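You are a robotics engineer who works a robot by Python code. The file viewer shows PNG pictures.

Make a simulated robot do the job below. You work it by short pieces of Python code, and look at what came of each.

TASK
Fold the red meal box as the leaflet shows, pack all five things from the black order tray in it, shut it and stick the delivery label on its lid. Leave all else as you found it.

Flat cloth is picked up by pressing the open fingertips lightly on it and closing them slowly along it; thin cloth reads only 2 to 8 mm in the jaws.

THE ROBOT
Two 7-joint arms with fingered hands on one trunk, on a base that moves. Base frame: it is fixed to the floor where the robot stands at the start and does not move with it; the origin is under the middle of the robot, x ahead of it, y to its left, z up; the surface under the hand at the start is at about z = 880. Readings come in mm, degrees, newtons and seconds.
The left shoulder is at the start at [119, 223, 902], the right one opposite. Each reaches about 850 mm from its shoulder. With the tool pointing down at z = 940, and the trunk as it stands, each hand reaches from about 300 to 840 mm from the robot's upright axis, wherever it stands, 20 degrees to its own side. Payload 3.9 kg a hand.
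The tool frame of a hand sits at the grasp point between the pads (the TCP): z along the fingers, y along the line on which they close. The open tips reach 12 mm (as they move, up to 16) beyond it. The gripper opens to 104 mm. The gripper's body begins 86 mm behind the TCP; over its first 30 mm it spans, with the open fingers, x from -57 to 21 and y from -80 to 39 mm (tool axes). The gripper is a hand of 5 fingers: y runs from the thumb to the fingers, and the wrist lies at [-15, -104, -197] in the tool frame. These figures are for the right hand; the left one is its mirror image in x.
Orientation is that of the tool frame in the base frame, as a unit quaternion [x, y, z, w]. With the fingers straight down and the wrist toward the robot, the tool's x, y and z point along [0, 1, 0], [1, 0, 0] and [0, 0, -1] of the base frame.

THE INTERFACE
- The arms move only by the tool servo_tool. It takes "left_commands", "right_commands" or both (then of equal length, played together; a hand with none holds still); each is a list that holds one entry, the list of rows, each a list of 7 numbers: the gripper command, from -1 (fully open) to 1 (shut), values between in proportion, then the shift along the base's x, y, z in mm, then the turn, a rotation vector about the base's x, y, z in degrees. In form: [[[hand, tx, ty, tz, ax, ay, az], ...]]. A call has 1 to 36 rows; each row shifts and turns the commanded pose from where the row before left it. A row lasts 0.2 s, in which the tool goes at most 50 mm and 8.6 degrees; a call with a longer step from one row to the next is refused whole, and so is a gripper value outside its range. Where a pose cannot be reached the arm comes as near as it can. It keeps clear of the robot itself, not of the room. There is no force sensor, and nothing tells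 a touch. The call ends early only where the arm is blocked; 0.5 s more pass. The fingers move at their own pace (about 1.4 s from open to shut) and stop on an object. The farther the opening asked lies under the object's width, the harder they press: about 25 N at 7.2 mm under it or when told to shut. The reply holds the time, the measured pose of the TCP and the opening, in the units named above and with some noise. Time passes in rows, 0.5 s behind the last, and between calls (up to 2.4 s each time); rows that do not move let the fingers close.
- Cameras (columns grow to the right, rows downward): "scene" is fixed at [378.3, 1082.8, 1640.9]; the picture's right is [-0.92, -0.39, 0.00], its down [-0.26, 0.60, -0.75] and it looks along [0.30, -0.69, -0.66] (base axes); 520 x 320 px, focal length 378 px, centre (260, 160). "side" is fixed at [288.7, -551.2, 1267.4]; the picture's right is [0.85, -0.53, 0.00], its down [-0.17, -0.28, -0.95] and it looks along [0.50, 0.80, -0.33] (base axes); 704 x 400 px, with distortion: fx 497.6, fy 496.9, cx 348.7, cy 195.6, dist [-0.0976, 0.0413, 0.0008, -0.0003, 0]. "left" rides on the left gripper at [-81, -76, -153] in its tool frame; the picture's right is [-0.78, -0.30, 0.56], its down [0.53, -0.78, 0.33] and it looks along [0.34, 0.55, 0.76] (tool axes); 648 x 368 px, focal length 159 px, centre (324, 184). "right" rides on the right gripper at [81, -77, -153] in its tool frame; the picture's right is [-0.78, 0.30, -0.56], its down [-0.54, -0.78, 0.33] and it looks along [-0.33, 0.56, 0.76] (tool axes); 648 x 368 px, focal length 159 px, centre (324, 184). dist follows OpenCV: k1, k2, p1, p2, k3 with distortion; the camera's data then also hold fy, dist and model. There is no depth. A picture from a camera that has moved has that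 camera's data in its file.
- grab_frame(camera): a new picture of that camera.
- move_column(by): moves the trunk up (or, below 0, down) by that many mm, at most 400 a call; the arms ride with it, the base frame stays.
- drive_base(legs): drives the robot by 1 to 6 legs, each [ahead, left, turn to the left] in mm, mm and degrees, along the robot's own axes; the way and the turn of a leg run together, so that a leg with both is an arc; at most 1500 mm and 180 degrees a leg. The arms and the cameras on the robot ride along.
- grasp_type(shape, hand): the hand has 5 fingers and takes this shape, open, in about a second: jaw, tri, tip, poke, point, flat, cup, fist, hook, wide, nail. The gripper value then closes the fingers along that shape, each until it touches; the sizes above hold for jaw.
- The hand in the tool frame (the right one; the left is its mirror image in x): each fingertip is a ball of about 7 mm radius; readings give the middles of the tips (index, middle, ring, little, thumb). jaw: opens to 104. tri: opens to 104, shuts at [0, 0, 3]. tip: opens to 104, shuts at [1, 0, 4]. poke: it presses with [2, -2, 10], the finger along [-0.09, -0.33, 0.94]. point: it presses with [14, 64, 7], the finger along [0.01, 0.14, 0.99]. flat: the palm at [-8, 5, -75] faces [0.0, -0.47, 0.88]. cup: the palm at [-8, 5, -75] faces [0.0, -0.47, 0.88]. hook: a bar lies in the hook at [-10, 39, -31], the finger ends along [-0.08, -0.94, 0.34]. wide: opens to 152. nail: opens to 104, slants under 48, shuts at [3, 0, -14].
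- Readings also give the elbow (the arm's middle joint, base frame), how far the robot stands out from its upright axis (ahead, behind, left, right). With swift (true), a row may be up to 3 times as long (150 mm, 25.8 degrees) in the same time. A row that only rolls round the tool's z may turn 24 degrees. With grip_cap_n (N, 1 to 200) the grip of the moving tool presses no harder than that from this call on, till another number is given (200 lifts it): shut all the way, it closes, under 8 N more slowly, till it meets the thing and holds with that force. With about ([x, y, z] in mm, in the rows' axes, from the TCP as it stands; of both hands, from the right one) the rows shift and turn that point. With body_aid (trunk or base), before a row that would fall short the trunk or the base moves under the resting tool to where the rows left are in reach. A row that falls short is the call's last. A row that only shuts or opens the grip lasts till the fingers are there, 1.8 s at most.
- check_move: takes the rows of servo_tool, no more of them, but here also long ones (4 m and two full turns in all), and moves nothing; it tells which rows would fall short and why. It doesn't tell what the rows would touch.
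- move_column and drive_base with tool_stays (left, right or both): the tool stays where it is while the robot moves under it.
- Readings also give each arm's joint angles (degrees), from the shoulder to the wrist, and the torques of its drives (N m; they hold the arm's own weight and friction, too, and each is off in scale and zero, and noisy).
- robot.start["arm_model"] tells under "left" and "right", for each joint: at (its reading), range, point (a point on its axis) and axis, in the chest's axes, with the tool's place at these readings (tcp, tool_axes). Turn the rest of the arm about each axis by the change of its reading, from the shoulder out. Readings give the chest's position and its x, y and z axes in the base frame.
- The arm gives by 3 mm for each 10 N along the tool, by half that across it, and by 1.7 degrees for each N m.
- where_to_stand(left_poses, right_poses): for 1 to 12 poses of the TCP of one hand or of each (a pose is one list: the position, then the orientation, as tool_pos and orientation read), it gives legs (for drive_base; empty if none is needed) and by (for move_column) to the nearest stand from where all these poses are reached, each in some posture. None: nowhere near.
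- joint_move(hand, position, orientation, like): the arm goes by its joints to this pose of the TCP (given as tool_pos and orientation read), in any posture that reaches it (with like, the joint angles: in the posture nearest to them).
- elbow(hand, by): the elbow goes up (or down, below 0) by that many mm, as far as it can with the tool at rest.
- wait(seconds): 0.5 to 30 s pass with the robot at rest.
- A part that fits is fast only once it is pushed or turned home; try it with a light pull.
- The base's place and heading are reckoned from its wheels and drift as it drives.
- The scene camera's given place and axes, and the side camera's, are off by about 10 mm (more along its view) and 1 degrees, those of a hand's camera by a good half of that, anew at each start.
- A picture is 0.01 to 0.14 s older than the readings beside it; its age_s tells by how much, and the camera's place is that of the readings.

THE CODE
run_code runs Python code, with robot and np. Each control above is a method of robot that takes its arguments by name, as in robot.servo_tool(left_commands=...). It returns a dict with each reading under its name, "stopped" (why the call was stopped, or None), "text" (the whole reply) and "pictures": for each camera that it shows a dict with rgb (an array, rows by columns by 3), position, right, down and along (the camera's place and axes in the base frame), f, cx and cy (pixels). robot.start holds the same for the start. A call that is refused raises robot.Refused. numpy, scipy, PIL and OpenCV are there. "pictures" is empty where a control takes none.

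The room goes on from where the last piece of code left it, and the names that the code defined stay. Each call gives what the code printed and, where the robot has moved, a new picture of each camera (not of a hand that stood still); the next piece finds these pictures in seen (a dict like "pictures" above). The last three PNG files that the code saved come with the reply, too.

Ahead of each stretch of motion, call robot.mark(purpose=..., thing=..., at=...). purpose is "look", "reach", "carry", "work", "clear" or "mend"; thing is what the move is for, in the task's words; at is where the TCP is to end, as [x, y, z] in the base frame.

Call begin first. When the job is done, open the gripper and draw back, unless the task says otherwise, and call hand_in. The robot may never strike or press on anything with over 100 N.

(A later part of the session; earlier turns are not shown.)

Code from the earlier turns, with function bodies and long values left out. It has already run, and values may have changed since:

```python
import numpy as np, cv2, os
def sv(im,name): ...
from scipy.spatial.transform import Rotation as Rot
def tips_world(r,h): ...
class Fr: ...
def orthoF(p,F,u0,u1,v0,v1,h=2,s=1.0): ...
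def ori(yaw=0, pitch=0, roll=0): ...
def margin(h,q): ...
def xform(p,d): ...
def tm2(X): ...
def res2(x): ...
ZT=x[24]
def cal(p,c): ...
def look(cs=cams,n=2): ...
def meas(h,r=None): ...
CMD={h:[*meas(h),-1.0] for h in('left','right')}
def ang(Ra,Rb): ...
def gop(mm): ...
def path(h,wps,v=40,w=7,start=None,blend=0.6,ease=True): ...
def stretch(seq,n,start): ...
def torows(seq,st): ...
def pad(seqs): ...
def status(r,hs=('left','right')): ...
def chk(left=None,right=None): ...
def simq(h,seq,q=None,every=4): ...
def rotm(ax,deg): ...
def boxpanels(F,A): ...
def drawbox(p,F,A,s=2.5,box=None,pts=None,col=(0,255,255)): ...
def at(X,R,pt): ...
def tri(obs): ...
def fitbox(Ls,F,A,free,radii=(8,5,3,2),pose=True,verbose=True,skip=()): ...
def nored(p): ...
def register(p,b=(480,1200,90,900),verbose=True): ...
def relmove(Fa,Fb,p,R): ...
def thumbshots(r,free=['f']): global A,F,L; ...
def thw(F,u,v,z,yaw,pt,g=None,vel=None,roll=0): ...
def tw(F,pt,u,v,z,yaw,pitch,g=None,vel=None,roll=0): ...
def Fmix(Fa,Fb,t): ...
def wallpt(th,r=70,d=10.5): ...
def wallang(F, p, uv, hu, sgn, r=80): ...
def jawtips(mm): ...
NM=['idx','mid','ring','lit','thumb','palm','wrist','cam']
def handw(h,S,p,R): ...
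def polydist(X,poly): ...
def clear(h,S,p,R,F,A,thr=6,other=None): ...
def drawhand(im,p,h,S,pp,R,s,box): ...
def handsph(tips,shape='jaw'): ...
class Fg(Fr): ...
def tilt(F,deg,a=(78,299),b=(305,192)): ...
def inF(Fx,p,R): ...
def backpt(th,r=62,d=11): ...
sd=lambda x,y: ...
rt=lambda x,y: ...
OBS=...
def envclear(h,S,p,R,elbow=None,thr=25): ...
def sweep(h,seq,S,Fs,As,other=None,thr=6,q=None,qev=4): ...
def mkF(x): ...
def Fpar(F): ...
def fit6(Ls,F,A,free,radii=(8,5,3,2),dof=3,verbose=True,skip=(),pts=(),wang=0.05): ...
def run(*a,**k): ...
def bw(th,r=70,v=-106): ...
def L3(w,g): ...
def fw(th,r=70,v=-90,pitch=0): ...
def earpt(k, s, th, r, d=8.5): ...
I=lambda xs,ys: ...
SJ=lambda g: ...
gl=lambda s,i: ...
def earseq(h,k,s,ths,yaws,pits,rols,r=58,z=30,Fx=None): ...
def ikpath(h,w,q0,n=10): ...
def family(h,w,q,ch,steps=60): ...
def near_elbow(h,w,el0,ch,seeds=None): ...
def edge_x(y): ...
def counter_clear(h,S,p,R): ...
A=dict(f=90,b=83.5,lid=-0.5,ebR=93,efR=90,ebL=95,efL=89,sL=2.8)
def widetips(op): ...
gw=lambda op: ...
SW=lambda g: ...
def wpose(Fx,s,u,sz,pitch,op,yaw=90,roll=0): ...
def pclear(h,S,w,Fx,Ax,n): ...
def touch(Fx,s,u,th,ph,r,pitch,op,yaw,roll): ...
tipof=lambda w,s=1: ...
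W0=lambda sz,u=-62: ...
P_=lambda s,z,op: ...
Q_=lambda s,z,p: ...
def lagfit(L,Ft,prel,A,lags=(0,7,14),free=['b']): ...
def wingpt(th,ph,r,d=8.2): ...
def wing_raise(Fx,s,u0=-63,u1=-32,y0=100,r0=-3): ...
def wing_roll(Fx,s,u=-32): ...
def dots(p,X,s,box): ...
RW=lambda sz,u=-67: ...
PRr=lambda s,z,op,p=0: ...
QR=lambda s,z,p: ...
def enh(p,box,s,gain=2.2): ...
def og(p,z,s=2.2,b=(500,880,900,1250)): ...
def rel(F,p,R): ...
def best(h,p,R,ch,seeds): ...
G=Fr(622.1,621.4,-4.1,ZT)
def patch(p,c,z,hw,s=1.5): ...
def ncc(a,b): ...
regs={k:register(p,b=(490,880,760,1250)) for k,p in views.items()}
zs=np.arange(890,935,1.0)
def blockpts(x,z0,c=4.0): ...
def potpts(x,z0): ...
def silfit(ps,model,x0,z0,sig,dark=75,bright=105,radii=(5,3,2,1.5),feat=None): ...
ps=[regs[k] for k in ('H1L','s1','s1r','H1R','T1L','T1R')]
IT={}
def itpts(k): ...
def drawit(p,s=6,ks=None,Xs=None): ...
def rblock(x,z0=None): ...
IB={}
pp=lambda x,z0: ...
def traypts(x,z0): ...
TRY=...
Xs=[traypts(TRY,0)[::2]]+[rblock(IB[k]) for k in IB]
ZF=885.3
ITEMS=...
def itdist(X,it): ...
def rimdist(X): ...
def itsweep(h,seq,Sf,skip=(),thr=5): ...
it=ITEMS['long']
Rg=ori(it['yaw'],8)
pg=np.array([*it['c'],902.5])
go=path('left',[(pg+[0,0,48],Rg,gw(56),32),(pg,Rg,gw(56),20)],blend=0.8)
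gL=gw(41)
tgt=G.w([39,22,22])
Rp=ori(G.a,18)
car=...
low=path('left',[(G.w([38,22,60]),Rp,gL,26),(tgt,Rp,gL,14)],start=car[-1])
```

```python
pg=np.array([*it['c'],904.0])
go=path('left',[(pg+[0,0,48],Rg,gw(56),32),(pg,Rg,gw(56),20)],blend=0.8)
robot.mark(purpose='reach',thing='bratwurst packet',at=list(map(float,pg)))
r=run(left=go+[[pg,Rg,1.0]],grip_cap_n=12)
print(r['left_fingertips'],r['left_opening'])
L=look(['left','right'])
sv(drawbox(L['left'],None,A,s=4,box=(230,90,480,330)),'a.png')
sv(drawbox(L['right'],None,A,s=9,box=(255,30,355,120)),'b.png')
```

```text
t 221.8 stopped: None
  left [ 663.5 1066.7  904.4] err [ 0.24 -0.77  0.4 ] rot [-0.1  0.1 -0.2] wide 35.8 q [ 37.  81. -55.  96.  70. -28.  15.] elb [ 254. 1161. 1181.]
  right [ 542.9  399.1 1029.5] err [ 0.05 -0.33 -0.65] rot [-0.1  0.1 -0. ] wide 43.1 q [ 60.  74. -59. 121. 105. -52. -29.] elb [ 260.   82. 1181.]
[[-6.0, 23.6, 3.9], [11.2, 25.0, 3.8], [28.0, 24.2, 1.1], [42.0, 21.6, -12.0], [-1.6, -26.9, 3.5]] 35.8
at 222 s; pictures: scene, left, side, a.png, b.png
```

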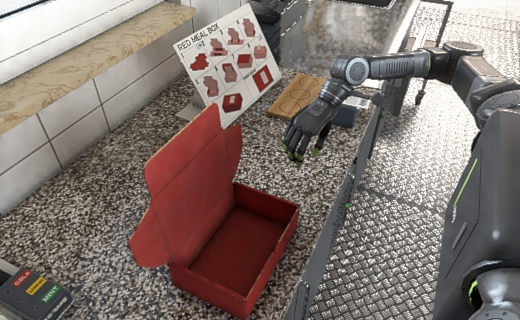

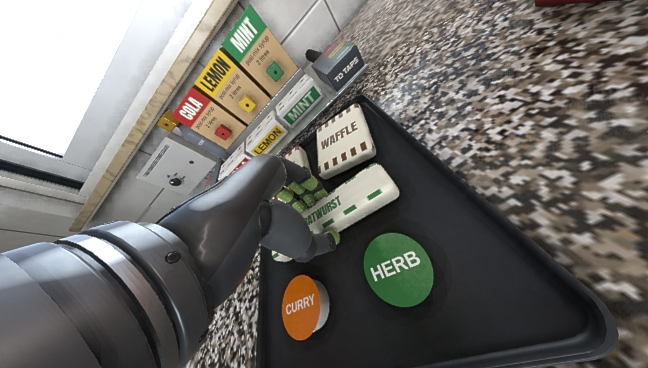

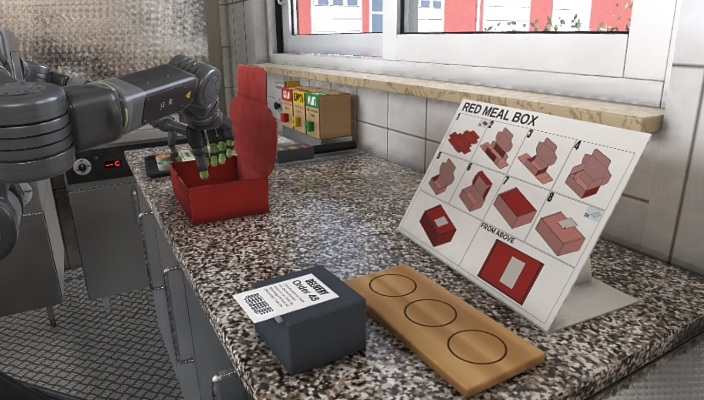

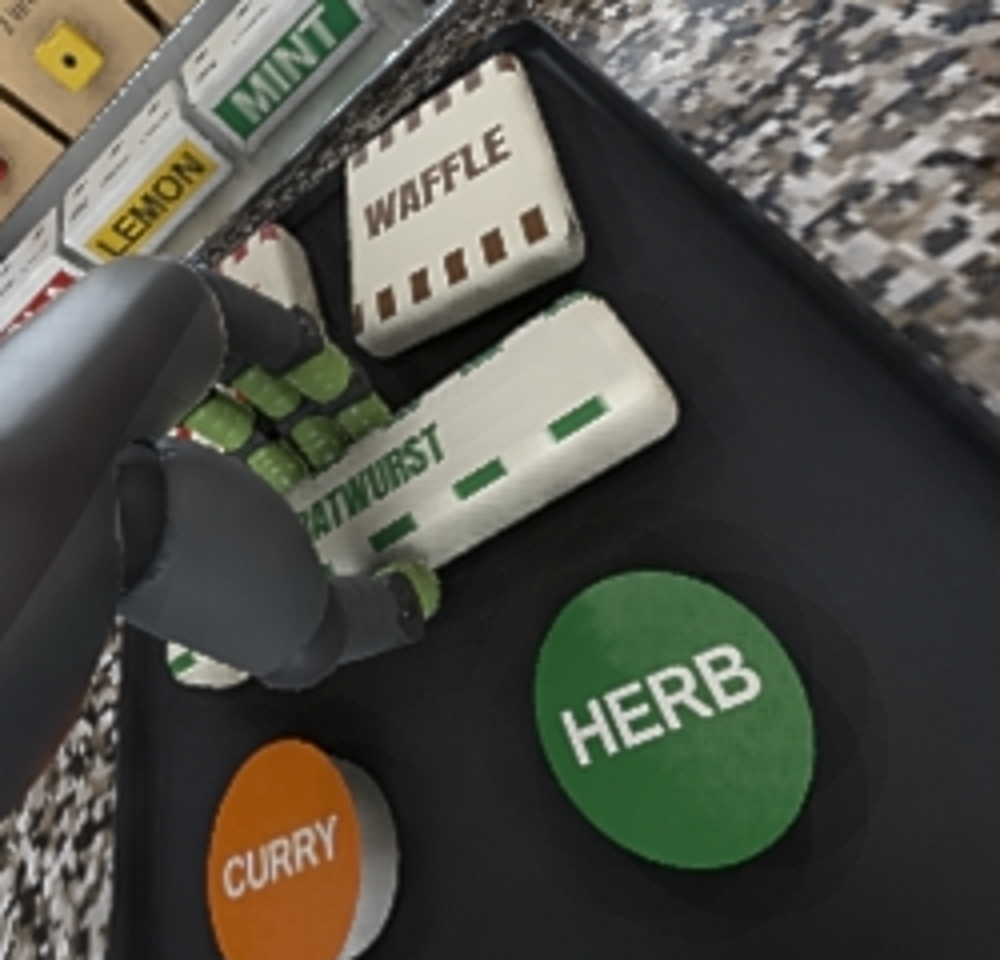

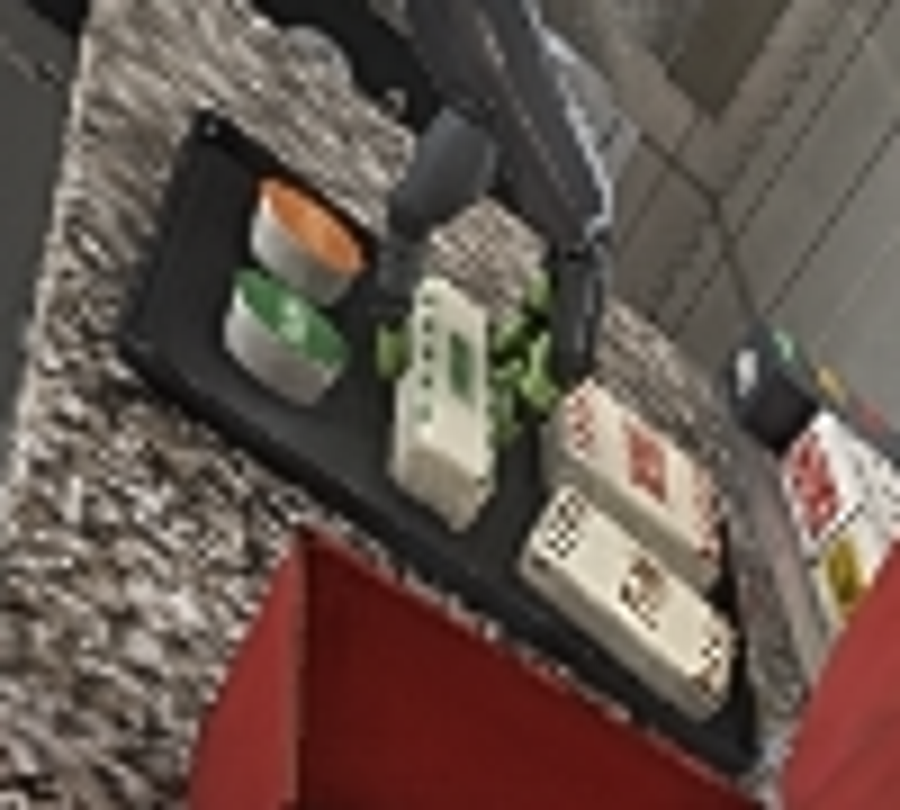

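```python
H2=L
car=path('left',[(pg+[0,0,45],Rg,1.0,22),(np.array([655,930,1012.]),ori(-6,12),1.0),(G.w([24,60,128]),ori(G.a,17),1.0),(G.w([32,22,100]),Rp,1.0,30)],blend=0.9)
robot.mark(purpose='carry',thing='bratwurst packet',at=list(map(float,tgt)))
r=run(left=car)
print(r['left_fingertips'],r['left_opening'])
L=look()
rr=fit6(L,G,A,['b','lid','f'],radii=(5,3,2),dof=3)
def held(it,p0,R0_,p,R):
    X=rblock([*it['c'],it['yaw'],it['L'],it['W'],it['H'],it['z0'],it['r']]) if it['r'] else potpts([*it['c'],25,21,it['H']],it['z0'])
    return (X-p0)@R0_@R.T+p
X=held(ITEMS['long'],pg,Rg,*meas('left'))
sv(drawit(L['left'],5,Xs=[X]),'a.png'); sv(drawit(L['right'],8,Xs=[X]),'b.png')
```

```text
t 225.9 stopped: None
  left [656.6 640.8 981.8] err [ 1.01 -0.26  0.95] rot [ 0.1  0.  -0.3] wide 32.6 q [ 54.  25. -68. 118.   8. -92.  69.] elb [ 446.  959. 1052.]
  right [ 544.9  398.  1028. ] err [ 2.05 -1.43 -2.15] rot [-0.1  0.2 -0. ] wide 43.1 q [ 60.  74. -59. 121. 105. -52. -29.] elb [ 265.   79. 1184.]
[[-6.0, 23.6, 3.9], [11.6, 24.3, 4.4], [27.4, 24.3, -0.4], [41.6, 20.2, -12.7], [0.0, -26.2, 3.0]] 32.6
pose [622.4 621.8  -4.1 880.8   0.    0. ] {'b': 87.2, 'lid': -0.7, 'f': 88.0} n [164, 261, 57, 197] med 0.32
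at 226 s; pictures: scene, left, side, a.png, b.png
```

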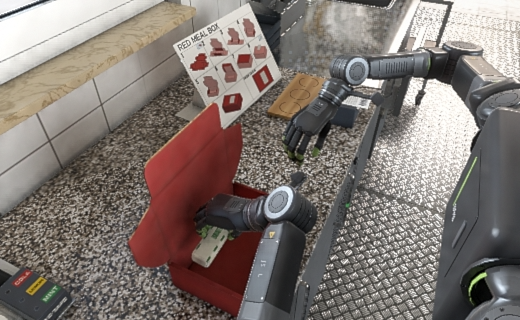

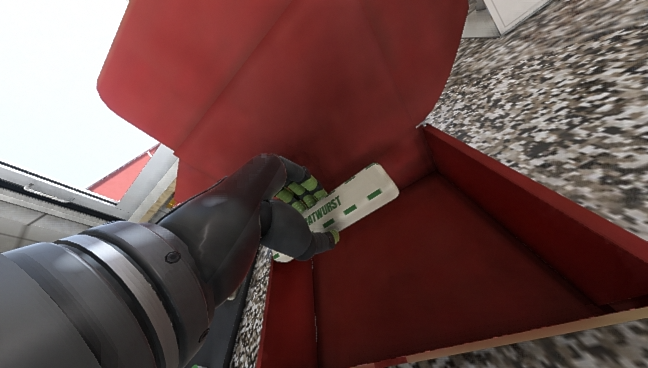

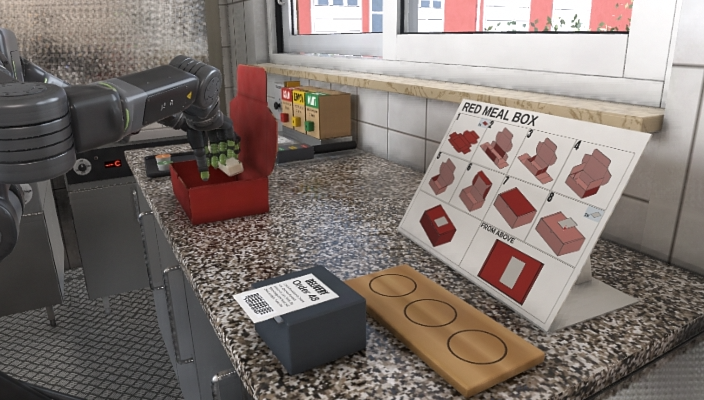

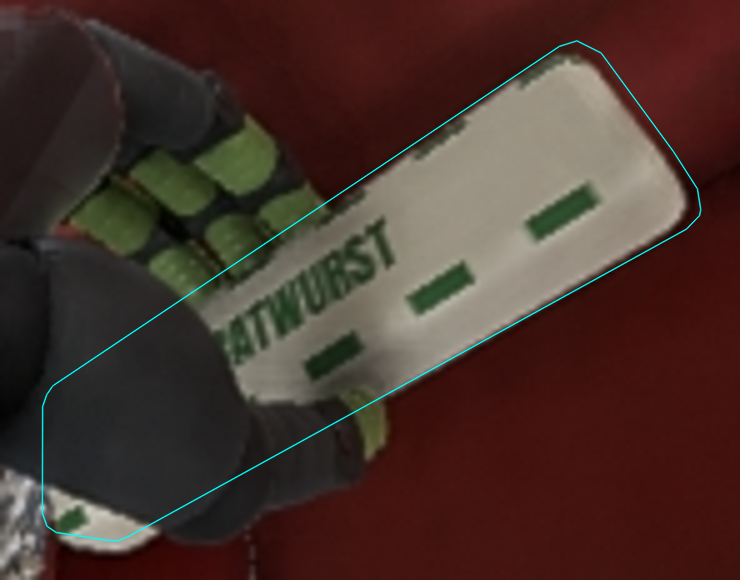

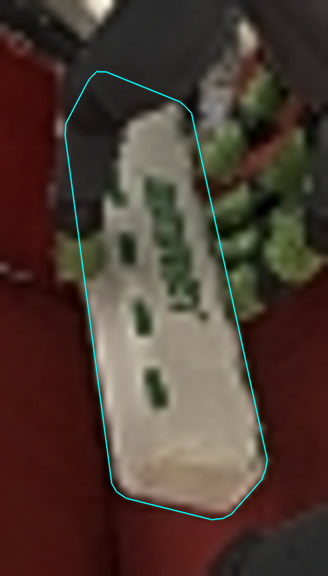

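```python
G=Fr(622.3,621.7,-4.1,ZT); A.update(b=87.3,lid=-0.9)
tgt=G.w([39,22,23.0])
low=path('left',[(G.w([38,22,55]),Rp,1.0,24),(tgt,Rp,1.0,13)])
robot.mark(purpose='carry',thing='bratwurst packet',at=list(map(float,tgt)))
r=run(left=low,quiet=True); print(r['left_tool_pos'],r['left_fingertips'])
it=ITEMS['toastie']; Rg=ori(it['yaw'],2); pg=np.array([*it['c'],904.0])
rel_=[[tgt,Rp,gw(47)]]
go=path('left',[(G.w([37,22,60]),Rp,gw(47),22),(G.w([22,45,118]),ori(G.a,14),gw(60),35),(np.array([660,880,1005.]),ori(-6,8),gw(90)),(pg+[-14,-25,62],Rg,gw(112)),(pg+[0,0,42],Rg,gw(112),25)],start=rel_[0],blend=0.9)
itsweep('left',go+path('left',[(pg,Rg,gw(112),18)],start=go[-1]),SW,skip=('long',)); sweep('left',go,SW,G,A)
```

```text
[663.8, 640.1, 907.5] [[-6.0, 23.6, 3.9], [11.6, 24.3, 4.4], [27.4, 24.3, -0.4], [41.6, 20.2, -12.7], [0.2, -25.6, 3.0]]
  it 20 [ 781. 1110.  911.] thumb-toastie:3.5
  it 21 [ 781. 1110.  904.] thumb-toastie:2.5 mid-tray:0.4
0 [662. 641. 914.] [ 44.  25. -67. 111.  -1. -83.  69.]  idx-b:6 mid-b:2 ring-b:6 mid-lid:3 
1 [660. 643. 937.]   mid-b:5 mid-lid:6 
4 [649. 696. 999.] [ 50.  32. -56. 123.  17. -93.  60.]   
8 [ 658.  847. 1004.] [ 51.  61. -52. 122.  40. -72.  53.]   
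12 [714. 984. 985.] [ 52.  68. -50.  98.  61. -55.  24.]   
16 [ 776. 1101.  953.] [ 56.  57. -44.  60.  75. -56. -13.]   
17 [ 781. 1110.  946.] [ 56.  55. -42.  56.  75. -56. -16.]
at 227 s; pictures: scene, left, side
```

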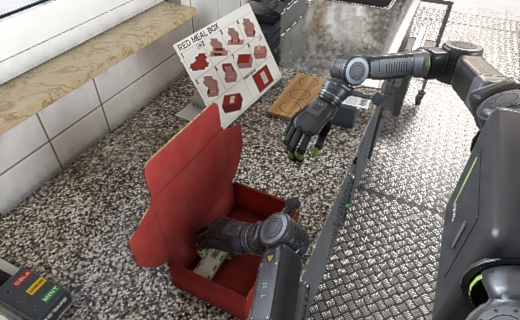

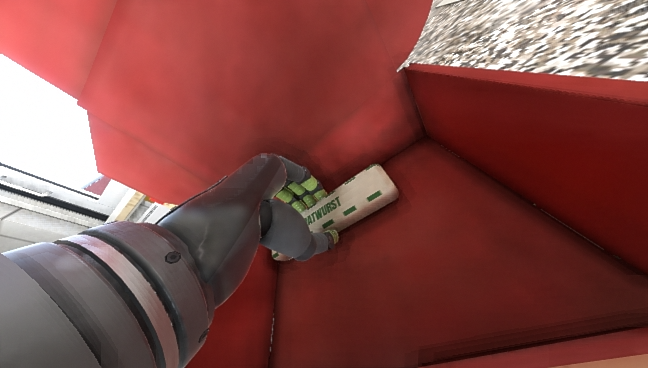

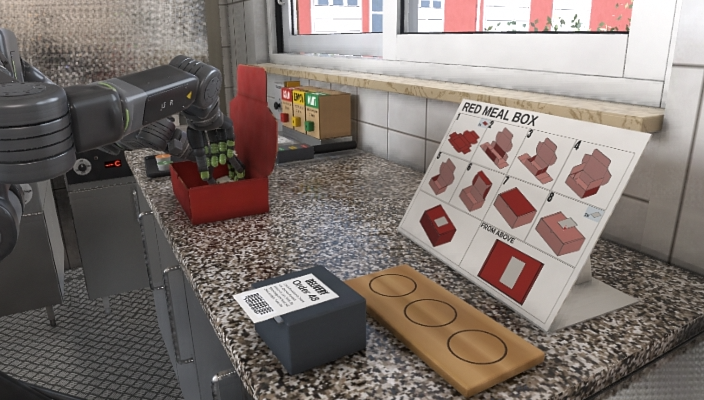

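```python
robot.mark(purpose='clear',thing='bratwurst packet',at=list(map(float,G.w([22,45,118]))))
t2=tgt+[0,0,3.0]
r=run(left=[[t2,Rp,1.0],[t2,Rp,gw(46)]],quiet=True); print(r['left_tool_pos'],r['left_fingertips'])
ITEMS.pop('long')
go=path('left',[(G.w([37,22,60]),Rp,gw(46),22),(G.w([22,45,118]),ori(G.a,14),gw(60),35),(np.array([660,880,1005.]),ori(-6,8),gw(90)),(pg+[-14,-25,62],Rg,gw(112)),(pg+[0,0,42],Rg,gw(112),25)],blend=0.9)
robot.mark(purpose='reach',thing='toastie packet',at=list(map(float,pg)))
r=run(left=go); print(r['left_fingertips'])
L=look(); H3=L
rr=fit6({c:L[c] for c in('scene','side','right')},G,A,['b','lid'],radii=(5,3,2),dof=3)
sv(drawbox(L['left'],None,A,s=4,box=(230,90,480,330),pts=tips_world(r,'left')),'a.png')
sv(np.concatenate([orthoF(L['scene'],rr[0],-100,100,-140,140,h=31,s=2.5),orthoF(L['right'],rr[0],-100,100,-140,140,h=31,s=2.5)],0),'b.png')
sv(drawbox(L['right'],None,A,s=9,box=(275,30,375,130)),'c.png')
```

```text
[663.4, 640.5, 907.9] [[-6.1, 29.6, 3.6], [11.2, 29.5, 4.2], [26.9, 29.7, 0.3], [43.2, 31.9, -11.9], [0.4, -30.5, 3.5]]
t 233.4 stopped: None
  left [ 781.4 1110.6  945.9] err [ 0.28  1.08 -0.1 ] rot [-0.1 -0.  -0.1] wide 113.1 q [ 58.  57. -48.  58.  78. -54. -15.] elb [ 371. 1103. 1136.]
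  right [ 544.5  399.9 1030.9] err [1.65 0.47 0.75] rot [-0.1  0.2 -0. ] wide 43.1 q [ 60.  74. -59. 121. 105. -53. -29.] elb [ 264.   80. 1183.]
[[-6.0, 63.5, -0.2], [10.1, 62.8, 2.7], [28.0, 62.9, -2.1], [43.2, 60.8, -21.6], [-0.6, -62.9, -1.1]]
pose [622.2 621.1  -4.1 880.8   0.    0. ] {'b': 87.3, 'lid': -1.0} n [254, 275, 229] med 0.36
at 233 s; pictures: scene, left, side, a.png, b.png, c.png
```

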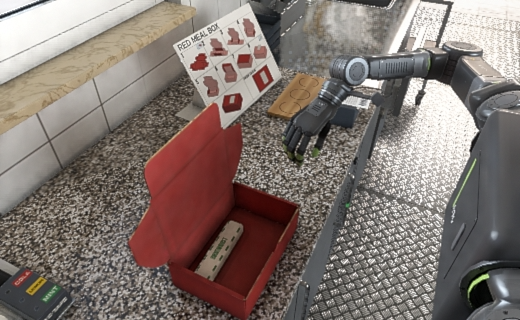

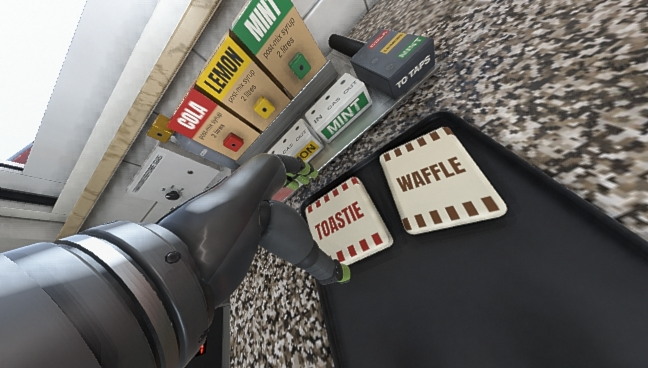

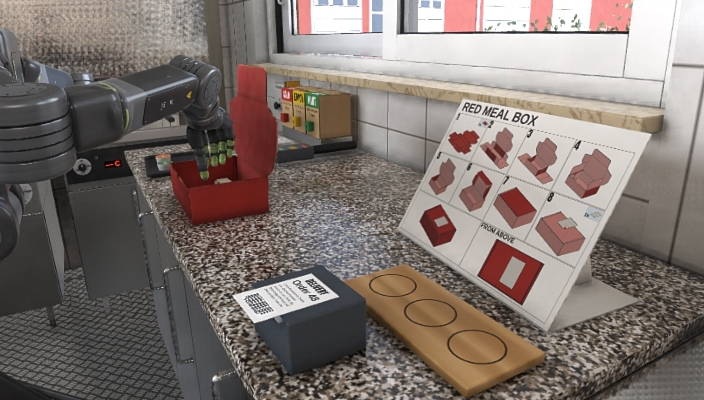

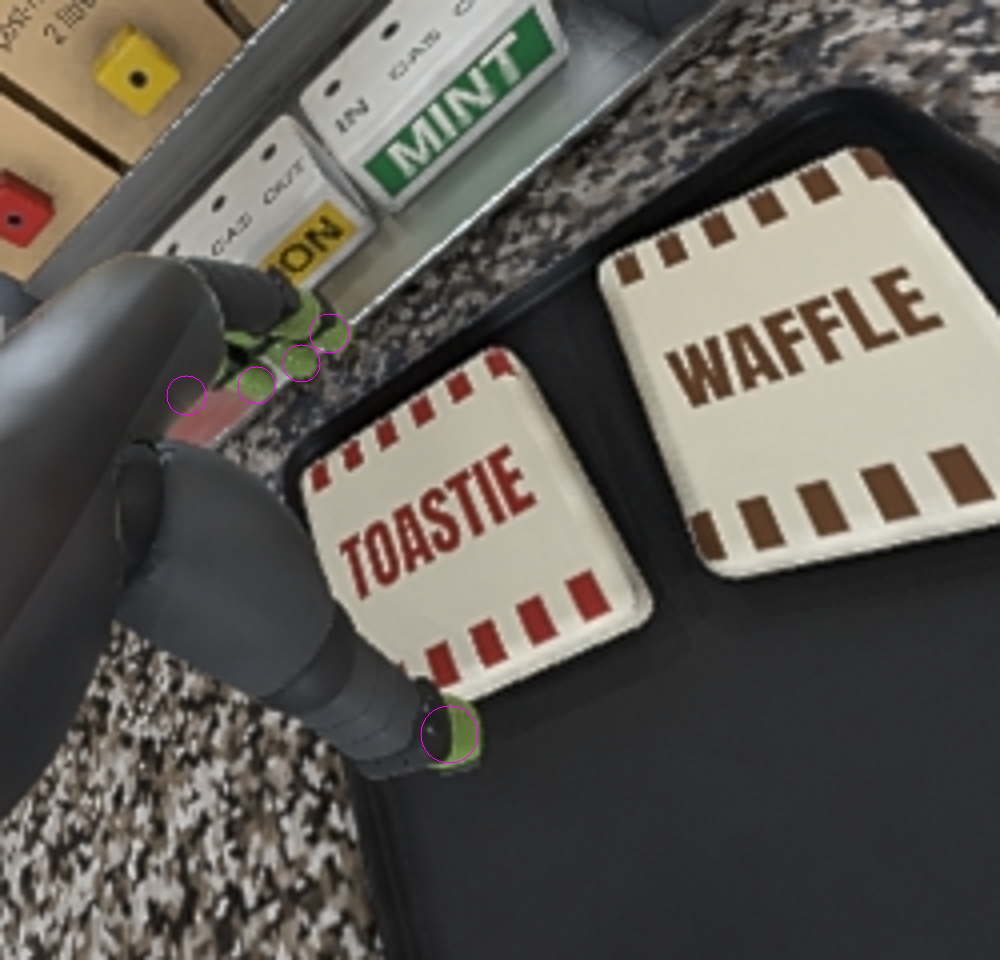

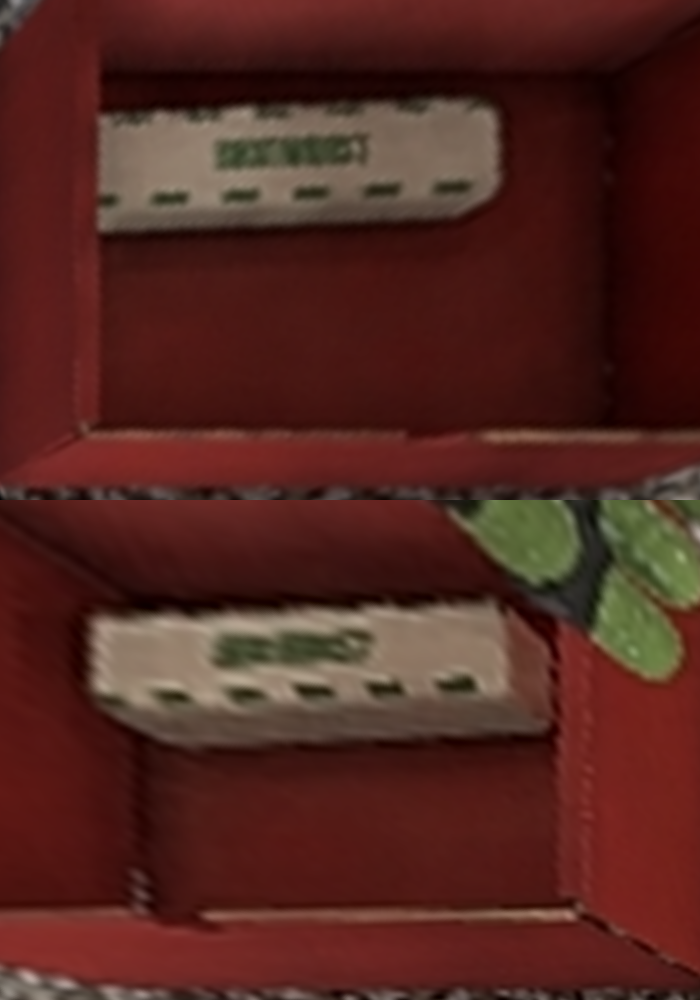

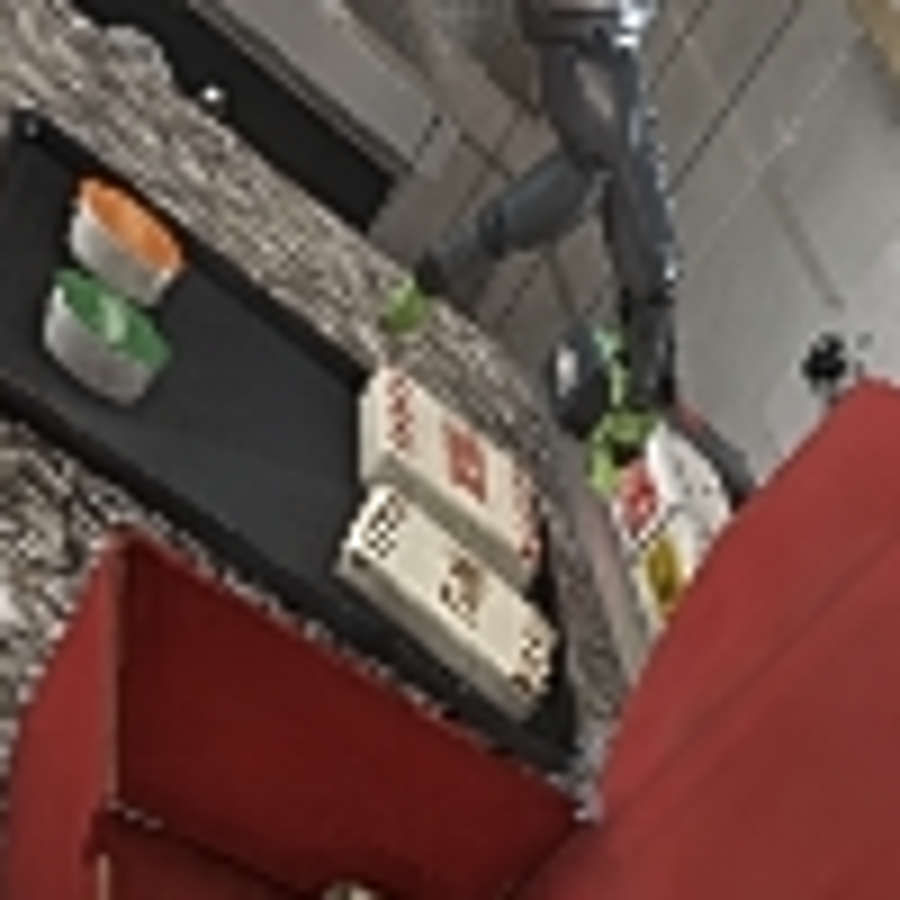

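```python
regs['H2L']=register(H2['left'],b=(490,880,760,1250)); regs['H3L']=register(H3['left'],b=(490,880,760,1250))
ps=[regs[k] for k in ('H1L','s1','s1r','H1R','T1L','T1R','H2L','H3L')]
for k in ('waffle','toastie'):
    IB[k]=silfit(ps,rblock,IB[k],0,[10,10,10,10,10,10,5,3],radii=(2,2,1.5))
for k in ('herb','orange'): IB[k]=silfit(ps,pp,(*IT[k],ZF),0,[10,10,5,5,10,5],bright=80,dark=65,radii=(3,2,1.5))
for nm,c,hw in [('waffle',(758,992),(30,28)),('toast',(781,1090),(25,18))]:
    for a,b in [('H3L','s1'),('H3L','T1L'),('H3L','H2L'),('H3L','H1L')]:
        sc=[ncc(patch(regs[a],c,z,hw),patch(regs[b],c,z,hw)) for z in zs]; i=int(np.argmax(sc)); print(nm,a,b,zs[i],round(sc[i],2),end=' | ')
    print()
FT=Fr(687.2,1061.1,-8.1,ZT)
def gam(im): return (255*(np.clip(im/255.*1.6,0,1))**0.6).astype(np.uint8)
rows=[]
for h in (8,15):
    for k in ('H3L','s1','H2L','s1r'):
        im=gam(orthoF(regs[k],FT,120,180,-140,140,h=h,s=3).astype(float)).copy()
        for u in (140,150,160,170): cv2.line(im,(0,(180-u)*3),(30,(180-u)*3),(0,255,255),1); cv2.line(im,(400,(180-u)*3),(420,(180-u)*3),(0,255,255),1); cv2.line(im,(810,(180-u)*3),(840,(180-u)*3),(0,255,255),1)
        cv2.putText(im,f'{k} h{h}',(40,20),0,0.6,(255,255,0),2); rows.append(im)
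sv(np.concatenate([np.concatenate(rows[:4],0),np.concatenate(rows[4:],0)],1),'a.png')
```

```text
n 71 dpos [ 0.07 -1.28  0.07] drot [0.08 0.19 0.03] med 0.4045961332530547
n 31 dpos [-0.62 -0.99  0.12] drot [0.07 0.15 0.05] med 0.36642990120580515
[760.3 991.3 -20.6 110.6  84.9  18.6 886.5   6. ] [73, 58, 129, 22, 60, 78, 66, 171] med 0.13999999999999999
[ 780.6 1108.7   -8.2  100.8   99.5   26.   885.9    6.8] [32, 25, 36, 10, 25, 18, 112] med 0.11599999999999999
[ 581.7 1027.9   25.1   21.6   19.9  886. ] [50, 20, 18, 31, 113] med 0.084
[ 596.3 1126.6   25.1   21.    20.6  885.5] [24, 19, 10, 77] med 0.09200000000000001
waffle H3L s1 905.0 0.91 | waffle H3L T1L 906.0 0.82 | waffle H3L H2L 905.0 0.98 | waffle H3L H1L 905.0 0.97 | 
toast H3L s1 912.0 0.87 | toast H3L T1L 914.0 0.58 | toast H3L H2L 893.0 0.23 | toast H3L H1L 890.0 0.07 |
at 233 s; pictures: a.png
```

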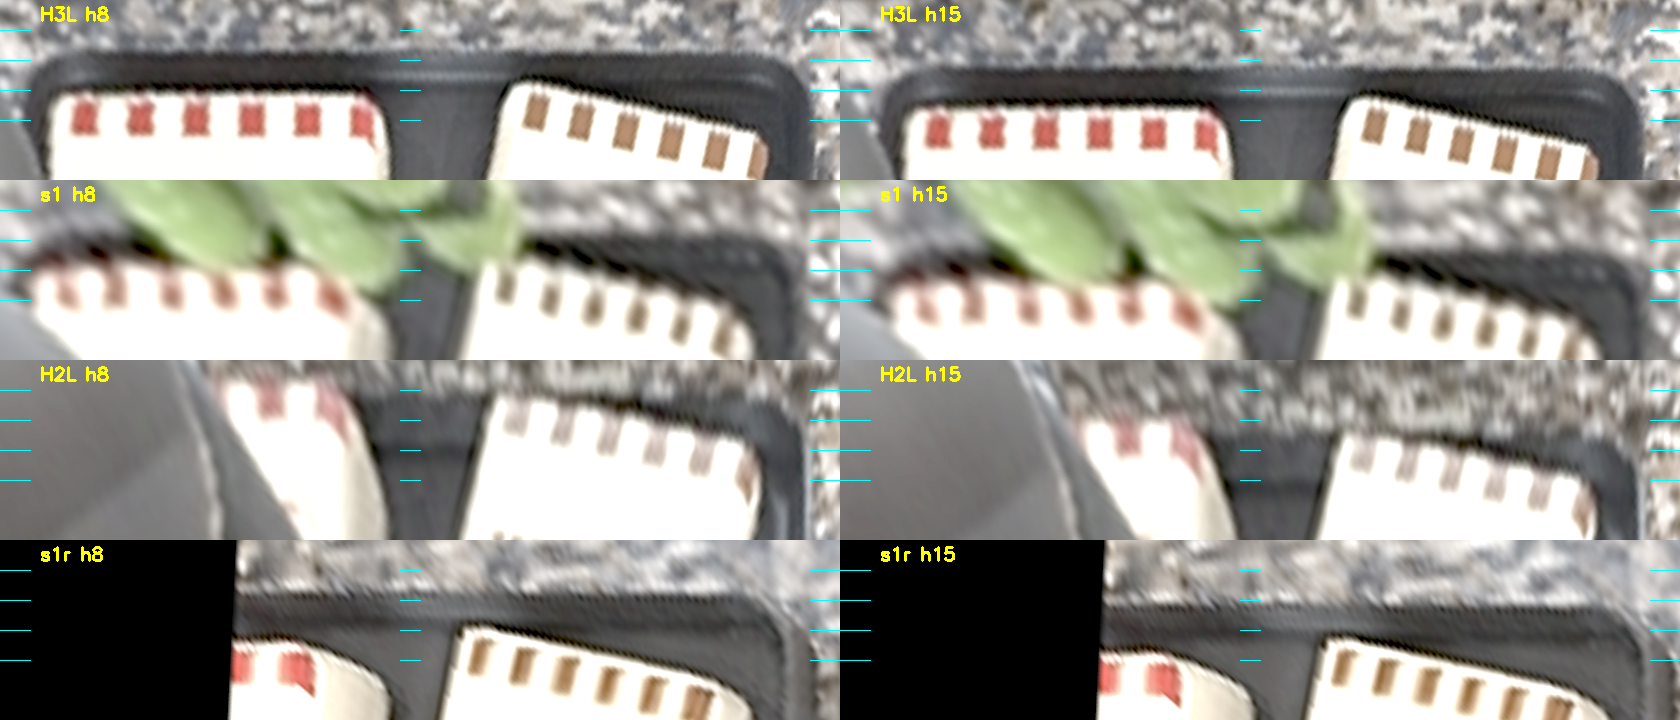

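```python
for k in ('waffle','toastie'): ITEMS[k].update(c=IB[k][:2]+[0.5,1.0],yaw=IB[k][2],L=IB[k][3],W=IB[k][4],H=IB[k][5]+IB[k][6]-ZF)
for k in ('herb','orange'): ITEMS[k].update(c=IB[k][:2]+[0.5,1.0],H=20.8)
it=ITEMS['toastie']; Rg=ori(it['yaw'],2); pg=np.array([*it['c'],904.0])
dn_=path('left',[(pg,Rg,gw(112),16)])
Rp=ori(G.a-90,2); tgt=G.w([-21,49,21.5])
car=path('left',[(pg+[-3,0,45],Rg,1.0,22),(np.array([690,930,1008.]),ori(-45,2),1.0),(G.w([-20,75,122]),ori(G.a-84,2),1.0),(G.w([-26,49,108]),Rp,1.0,28)],start=[pg,Rg,1.0],blend=0.9)
q=sweep('left',dn_+car,lambda g:SW(gw(101)),G,A,other=('right',SW(gw(44)),*CMD['right'][:2]))
for i,(p,R,g) in enumerate(car):
    X=held(it,pg,Rg,p,R); d=min(polydist(X,P_).min() for P_ in boxpanels(G,A).values())
    if d<25: print(i,round(d,1))
print(len(car))
```

```text
0 [ 781. 1110.  939.] [ 57.  56. -46.  57.  76. -54. -16.]   
4 [ 780. 1110.  915.] [ 51.  53. -38.  55.  72. -54. -18.]   
8 [ 739. 1031.  975.] [ 49.  59. -36.  77.  78. -63. -19.]   
12 [ 678.  895. 1007.] [ 52.  59. -41.  96.  88. -70. -25.]   
16 [ 626.  749. 1004.] [ 59.  47. -53. 102.  92. -73. -31.]   
19 [600. 672. 989.] [ 63.  37. -60. 100.  94. -74. -38.]   
10 14.4
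11 24.0
13 20.2
14 20.4
15 18.6
16
at 233 s; pictures: none, as the robot has not moved
```

```python
robot.mark(purpose='reach',thing='toastie packet',at=list(map(float,pg)))
r=run(left=dn_+[[pg,Rg,1.0]],grip_cap_n=12); print(r['left_fingertips'],r['left_opening'])
L=look(['left']); H4=L
sv(drawit(L['left'],5,Xs=[held(it,pg,Rg,pg,Rg)]),'a.png')
```

```text
t 236.0 stopped: None
  left [ 779.6 1109.1  905.1] err [-1.46 -0.56  1.1 ] rot [ 0.   0.4 -0. ] wide 95.7 q [ 55.  55. -48.  55.  78. -50. -17.] elb [ 373. 1097. 1119.]
  right [ 543.2  399.1 1029.6] err [ 0.35 -0.33 -0.55] rot [-0.1  0.1 -0. ] wide 43.1 q [ 60.  74. -59. 121. 105. -52. -29.] elb [ 264.   80. 1183.]
[[-6.3, 56.9, 2.6], [11.3, 54.8, 3.5], [28.1, 55.7, -0.1], [43.7, 52.7, -16.2], [0.7, -60.5, 0.6]] 95.7
at 236 s; pictures: scene, left, side, a.png
```

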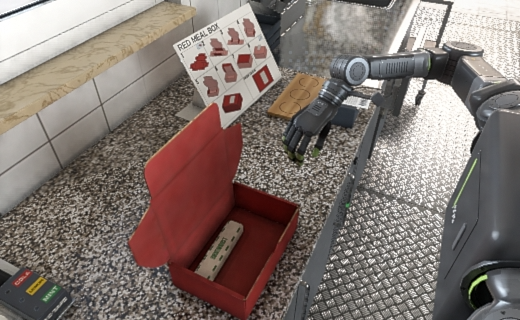

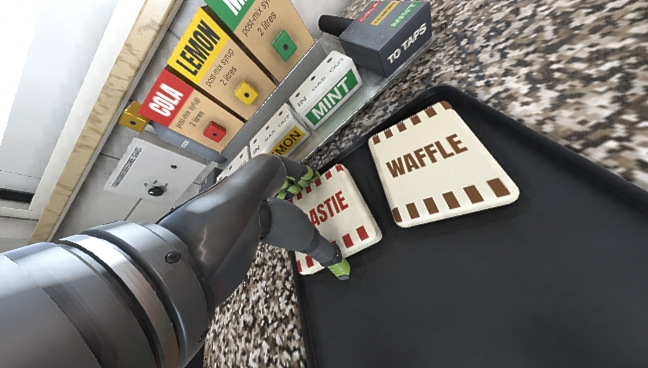

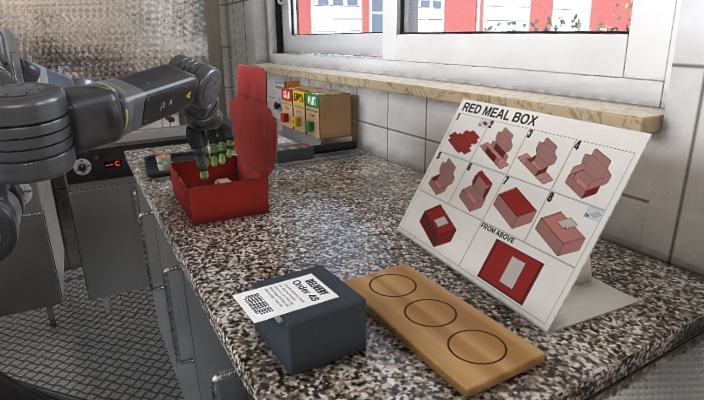

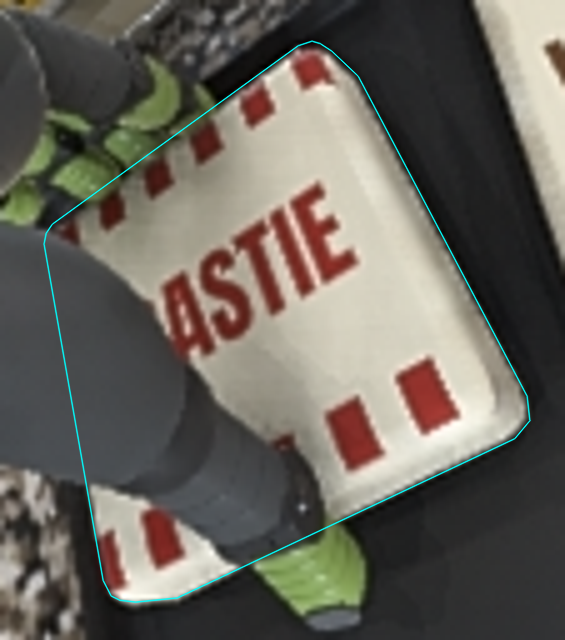

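```python
car=path('left',[(pg+[-3,0,45],Rg,1.0,22),(np.array([672,925,1008.]),ori(-45,2),1.0),(G.w([-24,75,122]),ori(G.a-84,2),1.0),(G.w([-28,49,108]),Rp,1.0,28)],blend=0.9)
robot.mark(purpose='carry',thing='toastie packet',at=list(map(float,tgt)))
r=run(left=car); print(r['left_fingertips'])
L=look()
rr=fit6(L,G,A,['b','lid','f'],radii=(5,3,2),dof=3)
pm,Rm=meas('left'); X=held(it,pg,Rg,pm,Rm)
def blk_in(x,z0):  # toastie in the hand: shift (tool x,y,z) and turn
    return (X-pm)@Rot.from_rotvec(Rm@np.radians(x[3:6])).as_matrix().T+pm+Rm@x[:3]
gb=lambda a:a[...,1]
xx=silfit([L['left'],L['right'],L['scene']],blk_in,np.zeros(6),0,[3,3,3,2,2,2],dark=60,bright=90,feat=gb,radii=(4,2,1.5))
Y=G.l(blk_in(xx,0)); print(Y.min(0),Y.max(0))
sv(drawit(L['left'],5,Xs=[blk_in(xx,0)]),'a.png'); sv(drawit(L['right'],8,Xs=[blk_in(xx,0)]),'b.png')
```

```text
t 240.4 stopped: None
  left [598.3 672.9 988.1] err [ 0.42  0.32 -0.75] rot [ 0.1  0.  -0.3] wide 0.0 q [ 61.  36. -57. 100.  92. -76. -38.] elb [ 443. 1016. 1101.]
  right [ 544.5  397.8 1029.8] err [ 1.65 -1.63 -0.35] rot [-0.1  0.2 -0. ] wide 43.1 q [ 60.  74. -59. 121. 105. -52. -29.] elb [ 263.   83. 1184.]
[[-5.8, 4.5, 3.6], [10.9, 1.9, 4.2], [27.2, 3.9, 1.0], [41.6, 5.1, -12.4], [0.1, -3.8, 1.7]]
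pose [621.7 623.1  -4.3 880.8   0.    0. ] {'b': 86.9, 'lid': -0.4, 'f': 90.6} n [201, 266, 207, 195] med 0.53
[-0.5  0.3  9.4 -0.5 -0.1 -0.6] [1, 3] med 0.084
[-78.1   -1.95  78.73] [ 21.91  99.38 106.28]
at 240 s; pictures: scene, left, side, a.png, b.png
```

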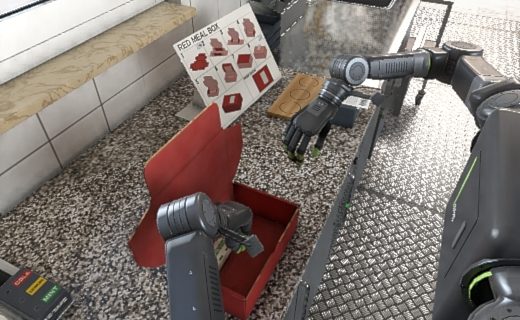

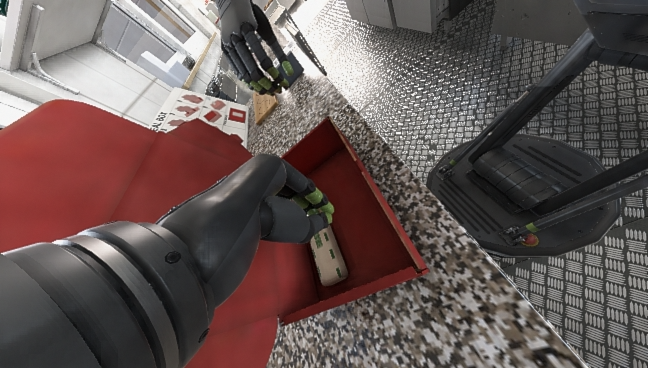

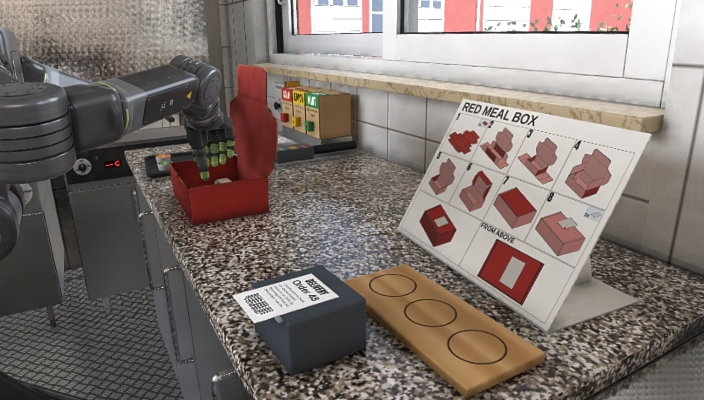

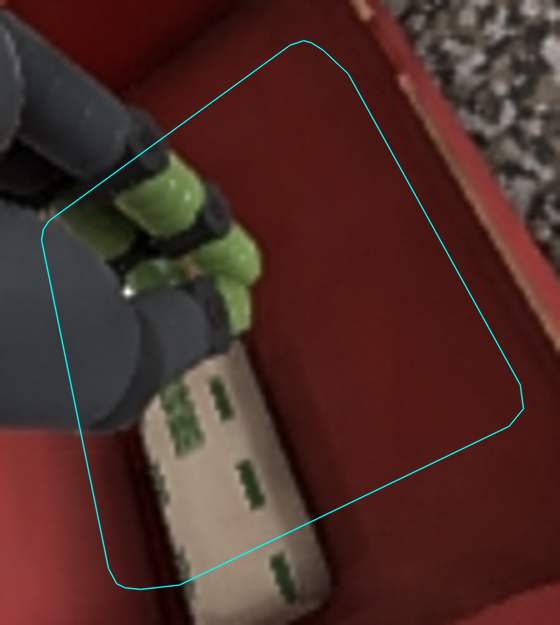

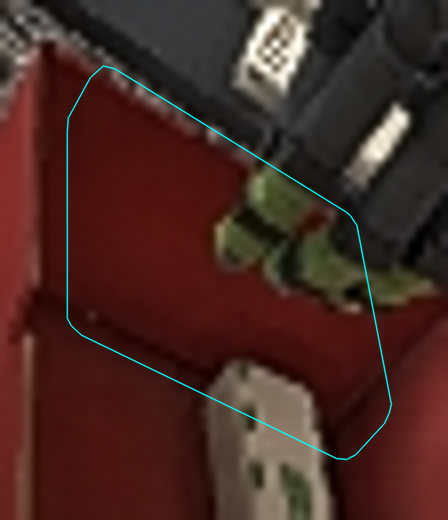

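```python
L=look(n=3)
sv(drawbox(L['right'],None,A,s=8,box=(250,20,390,140)),'a.png')
sv(drawbox(L['side'],None,A,s=8,box=(130,120,330,220)),'b.png')
sv(drawbox(L['scene'],None,A,s=4,box=(0,160,330,320)),'c.png')
```

```text
at 240 s; pictures: a.png, b.png, c.png
```

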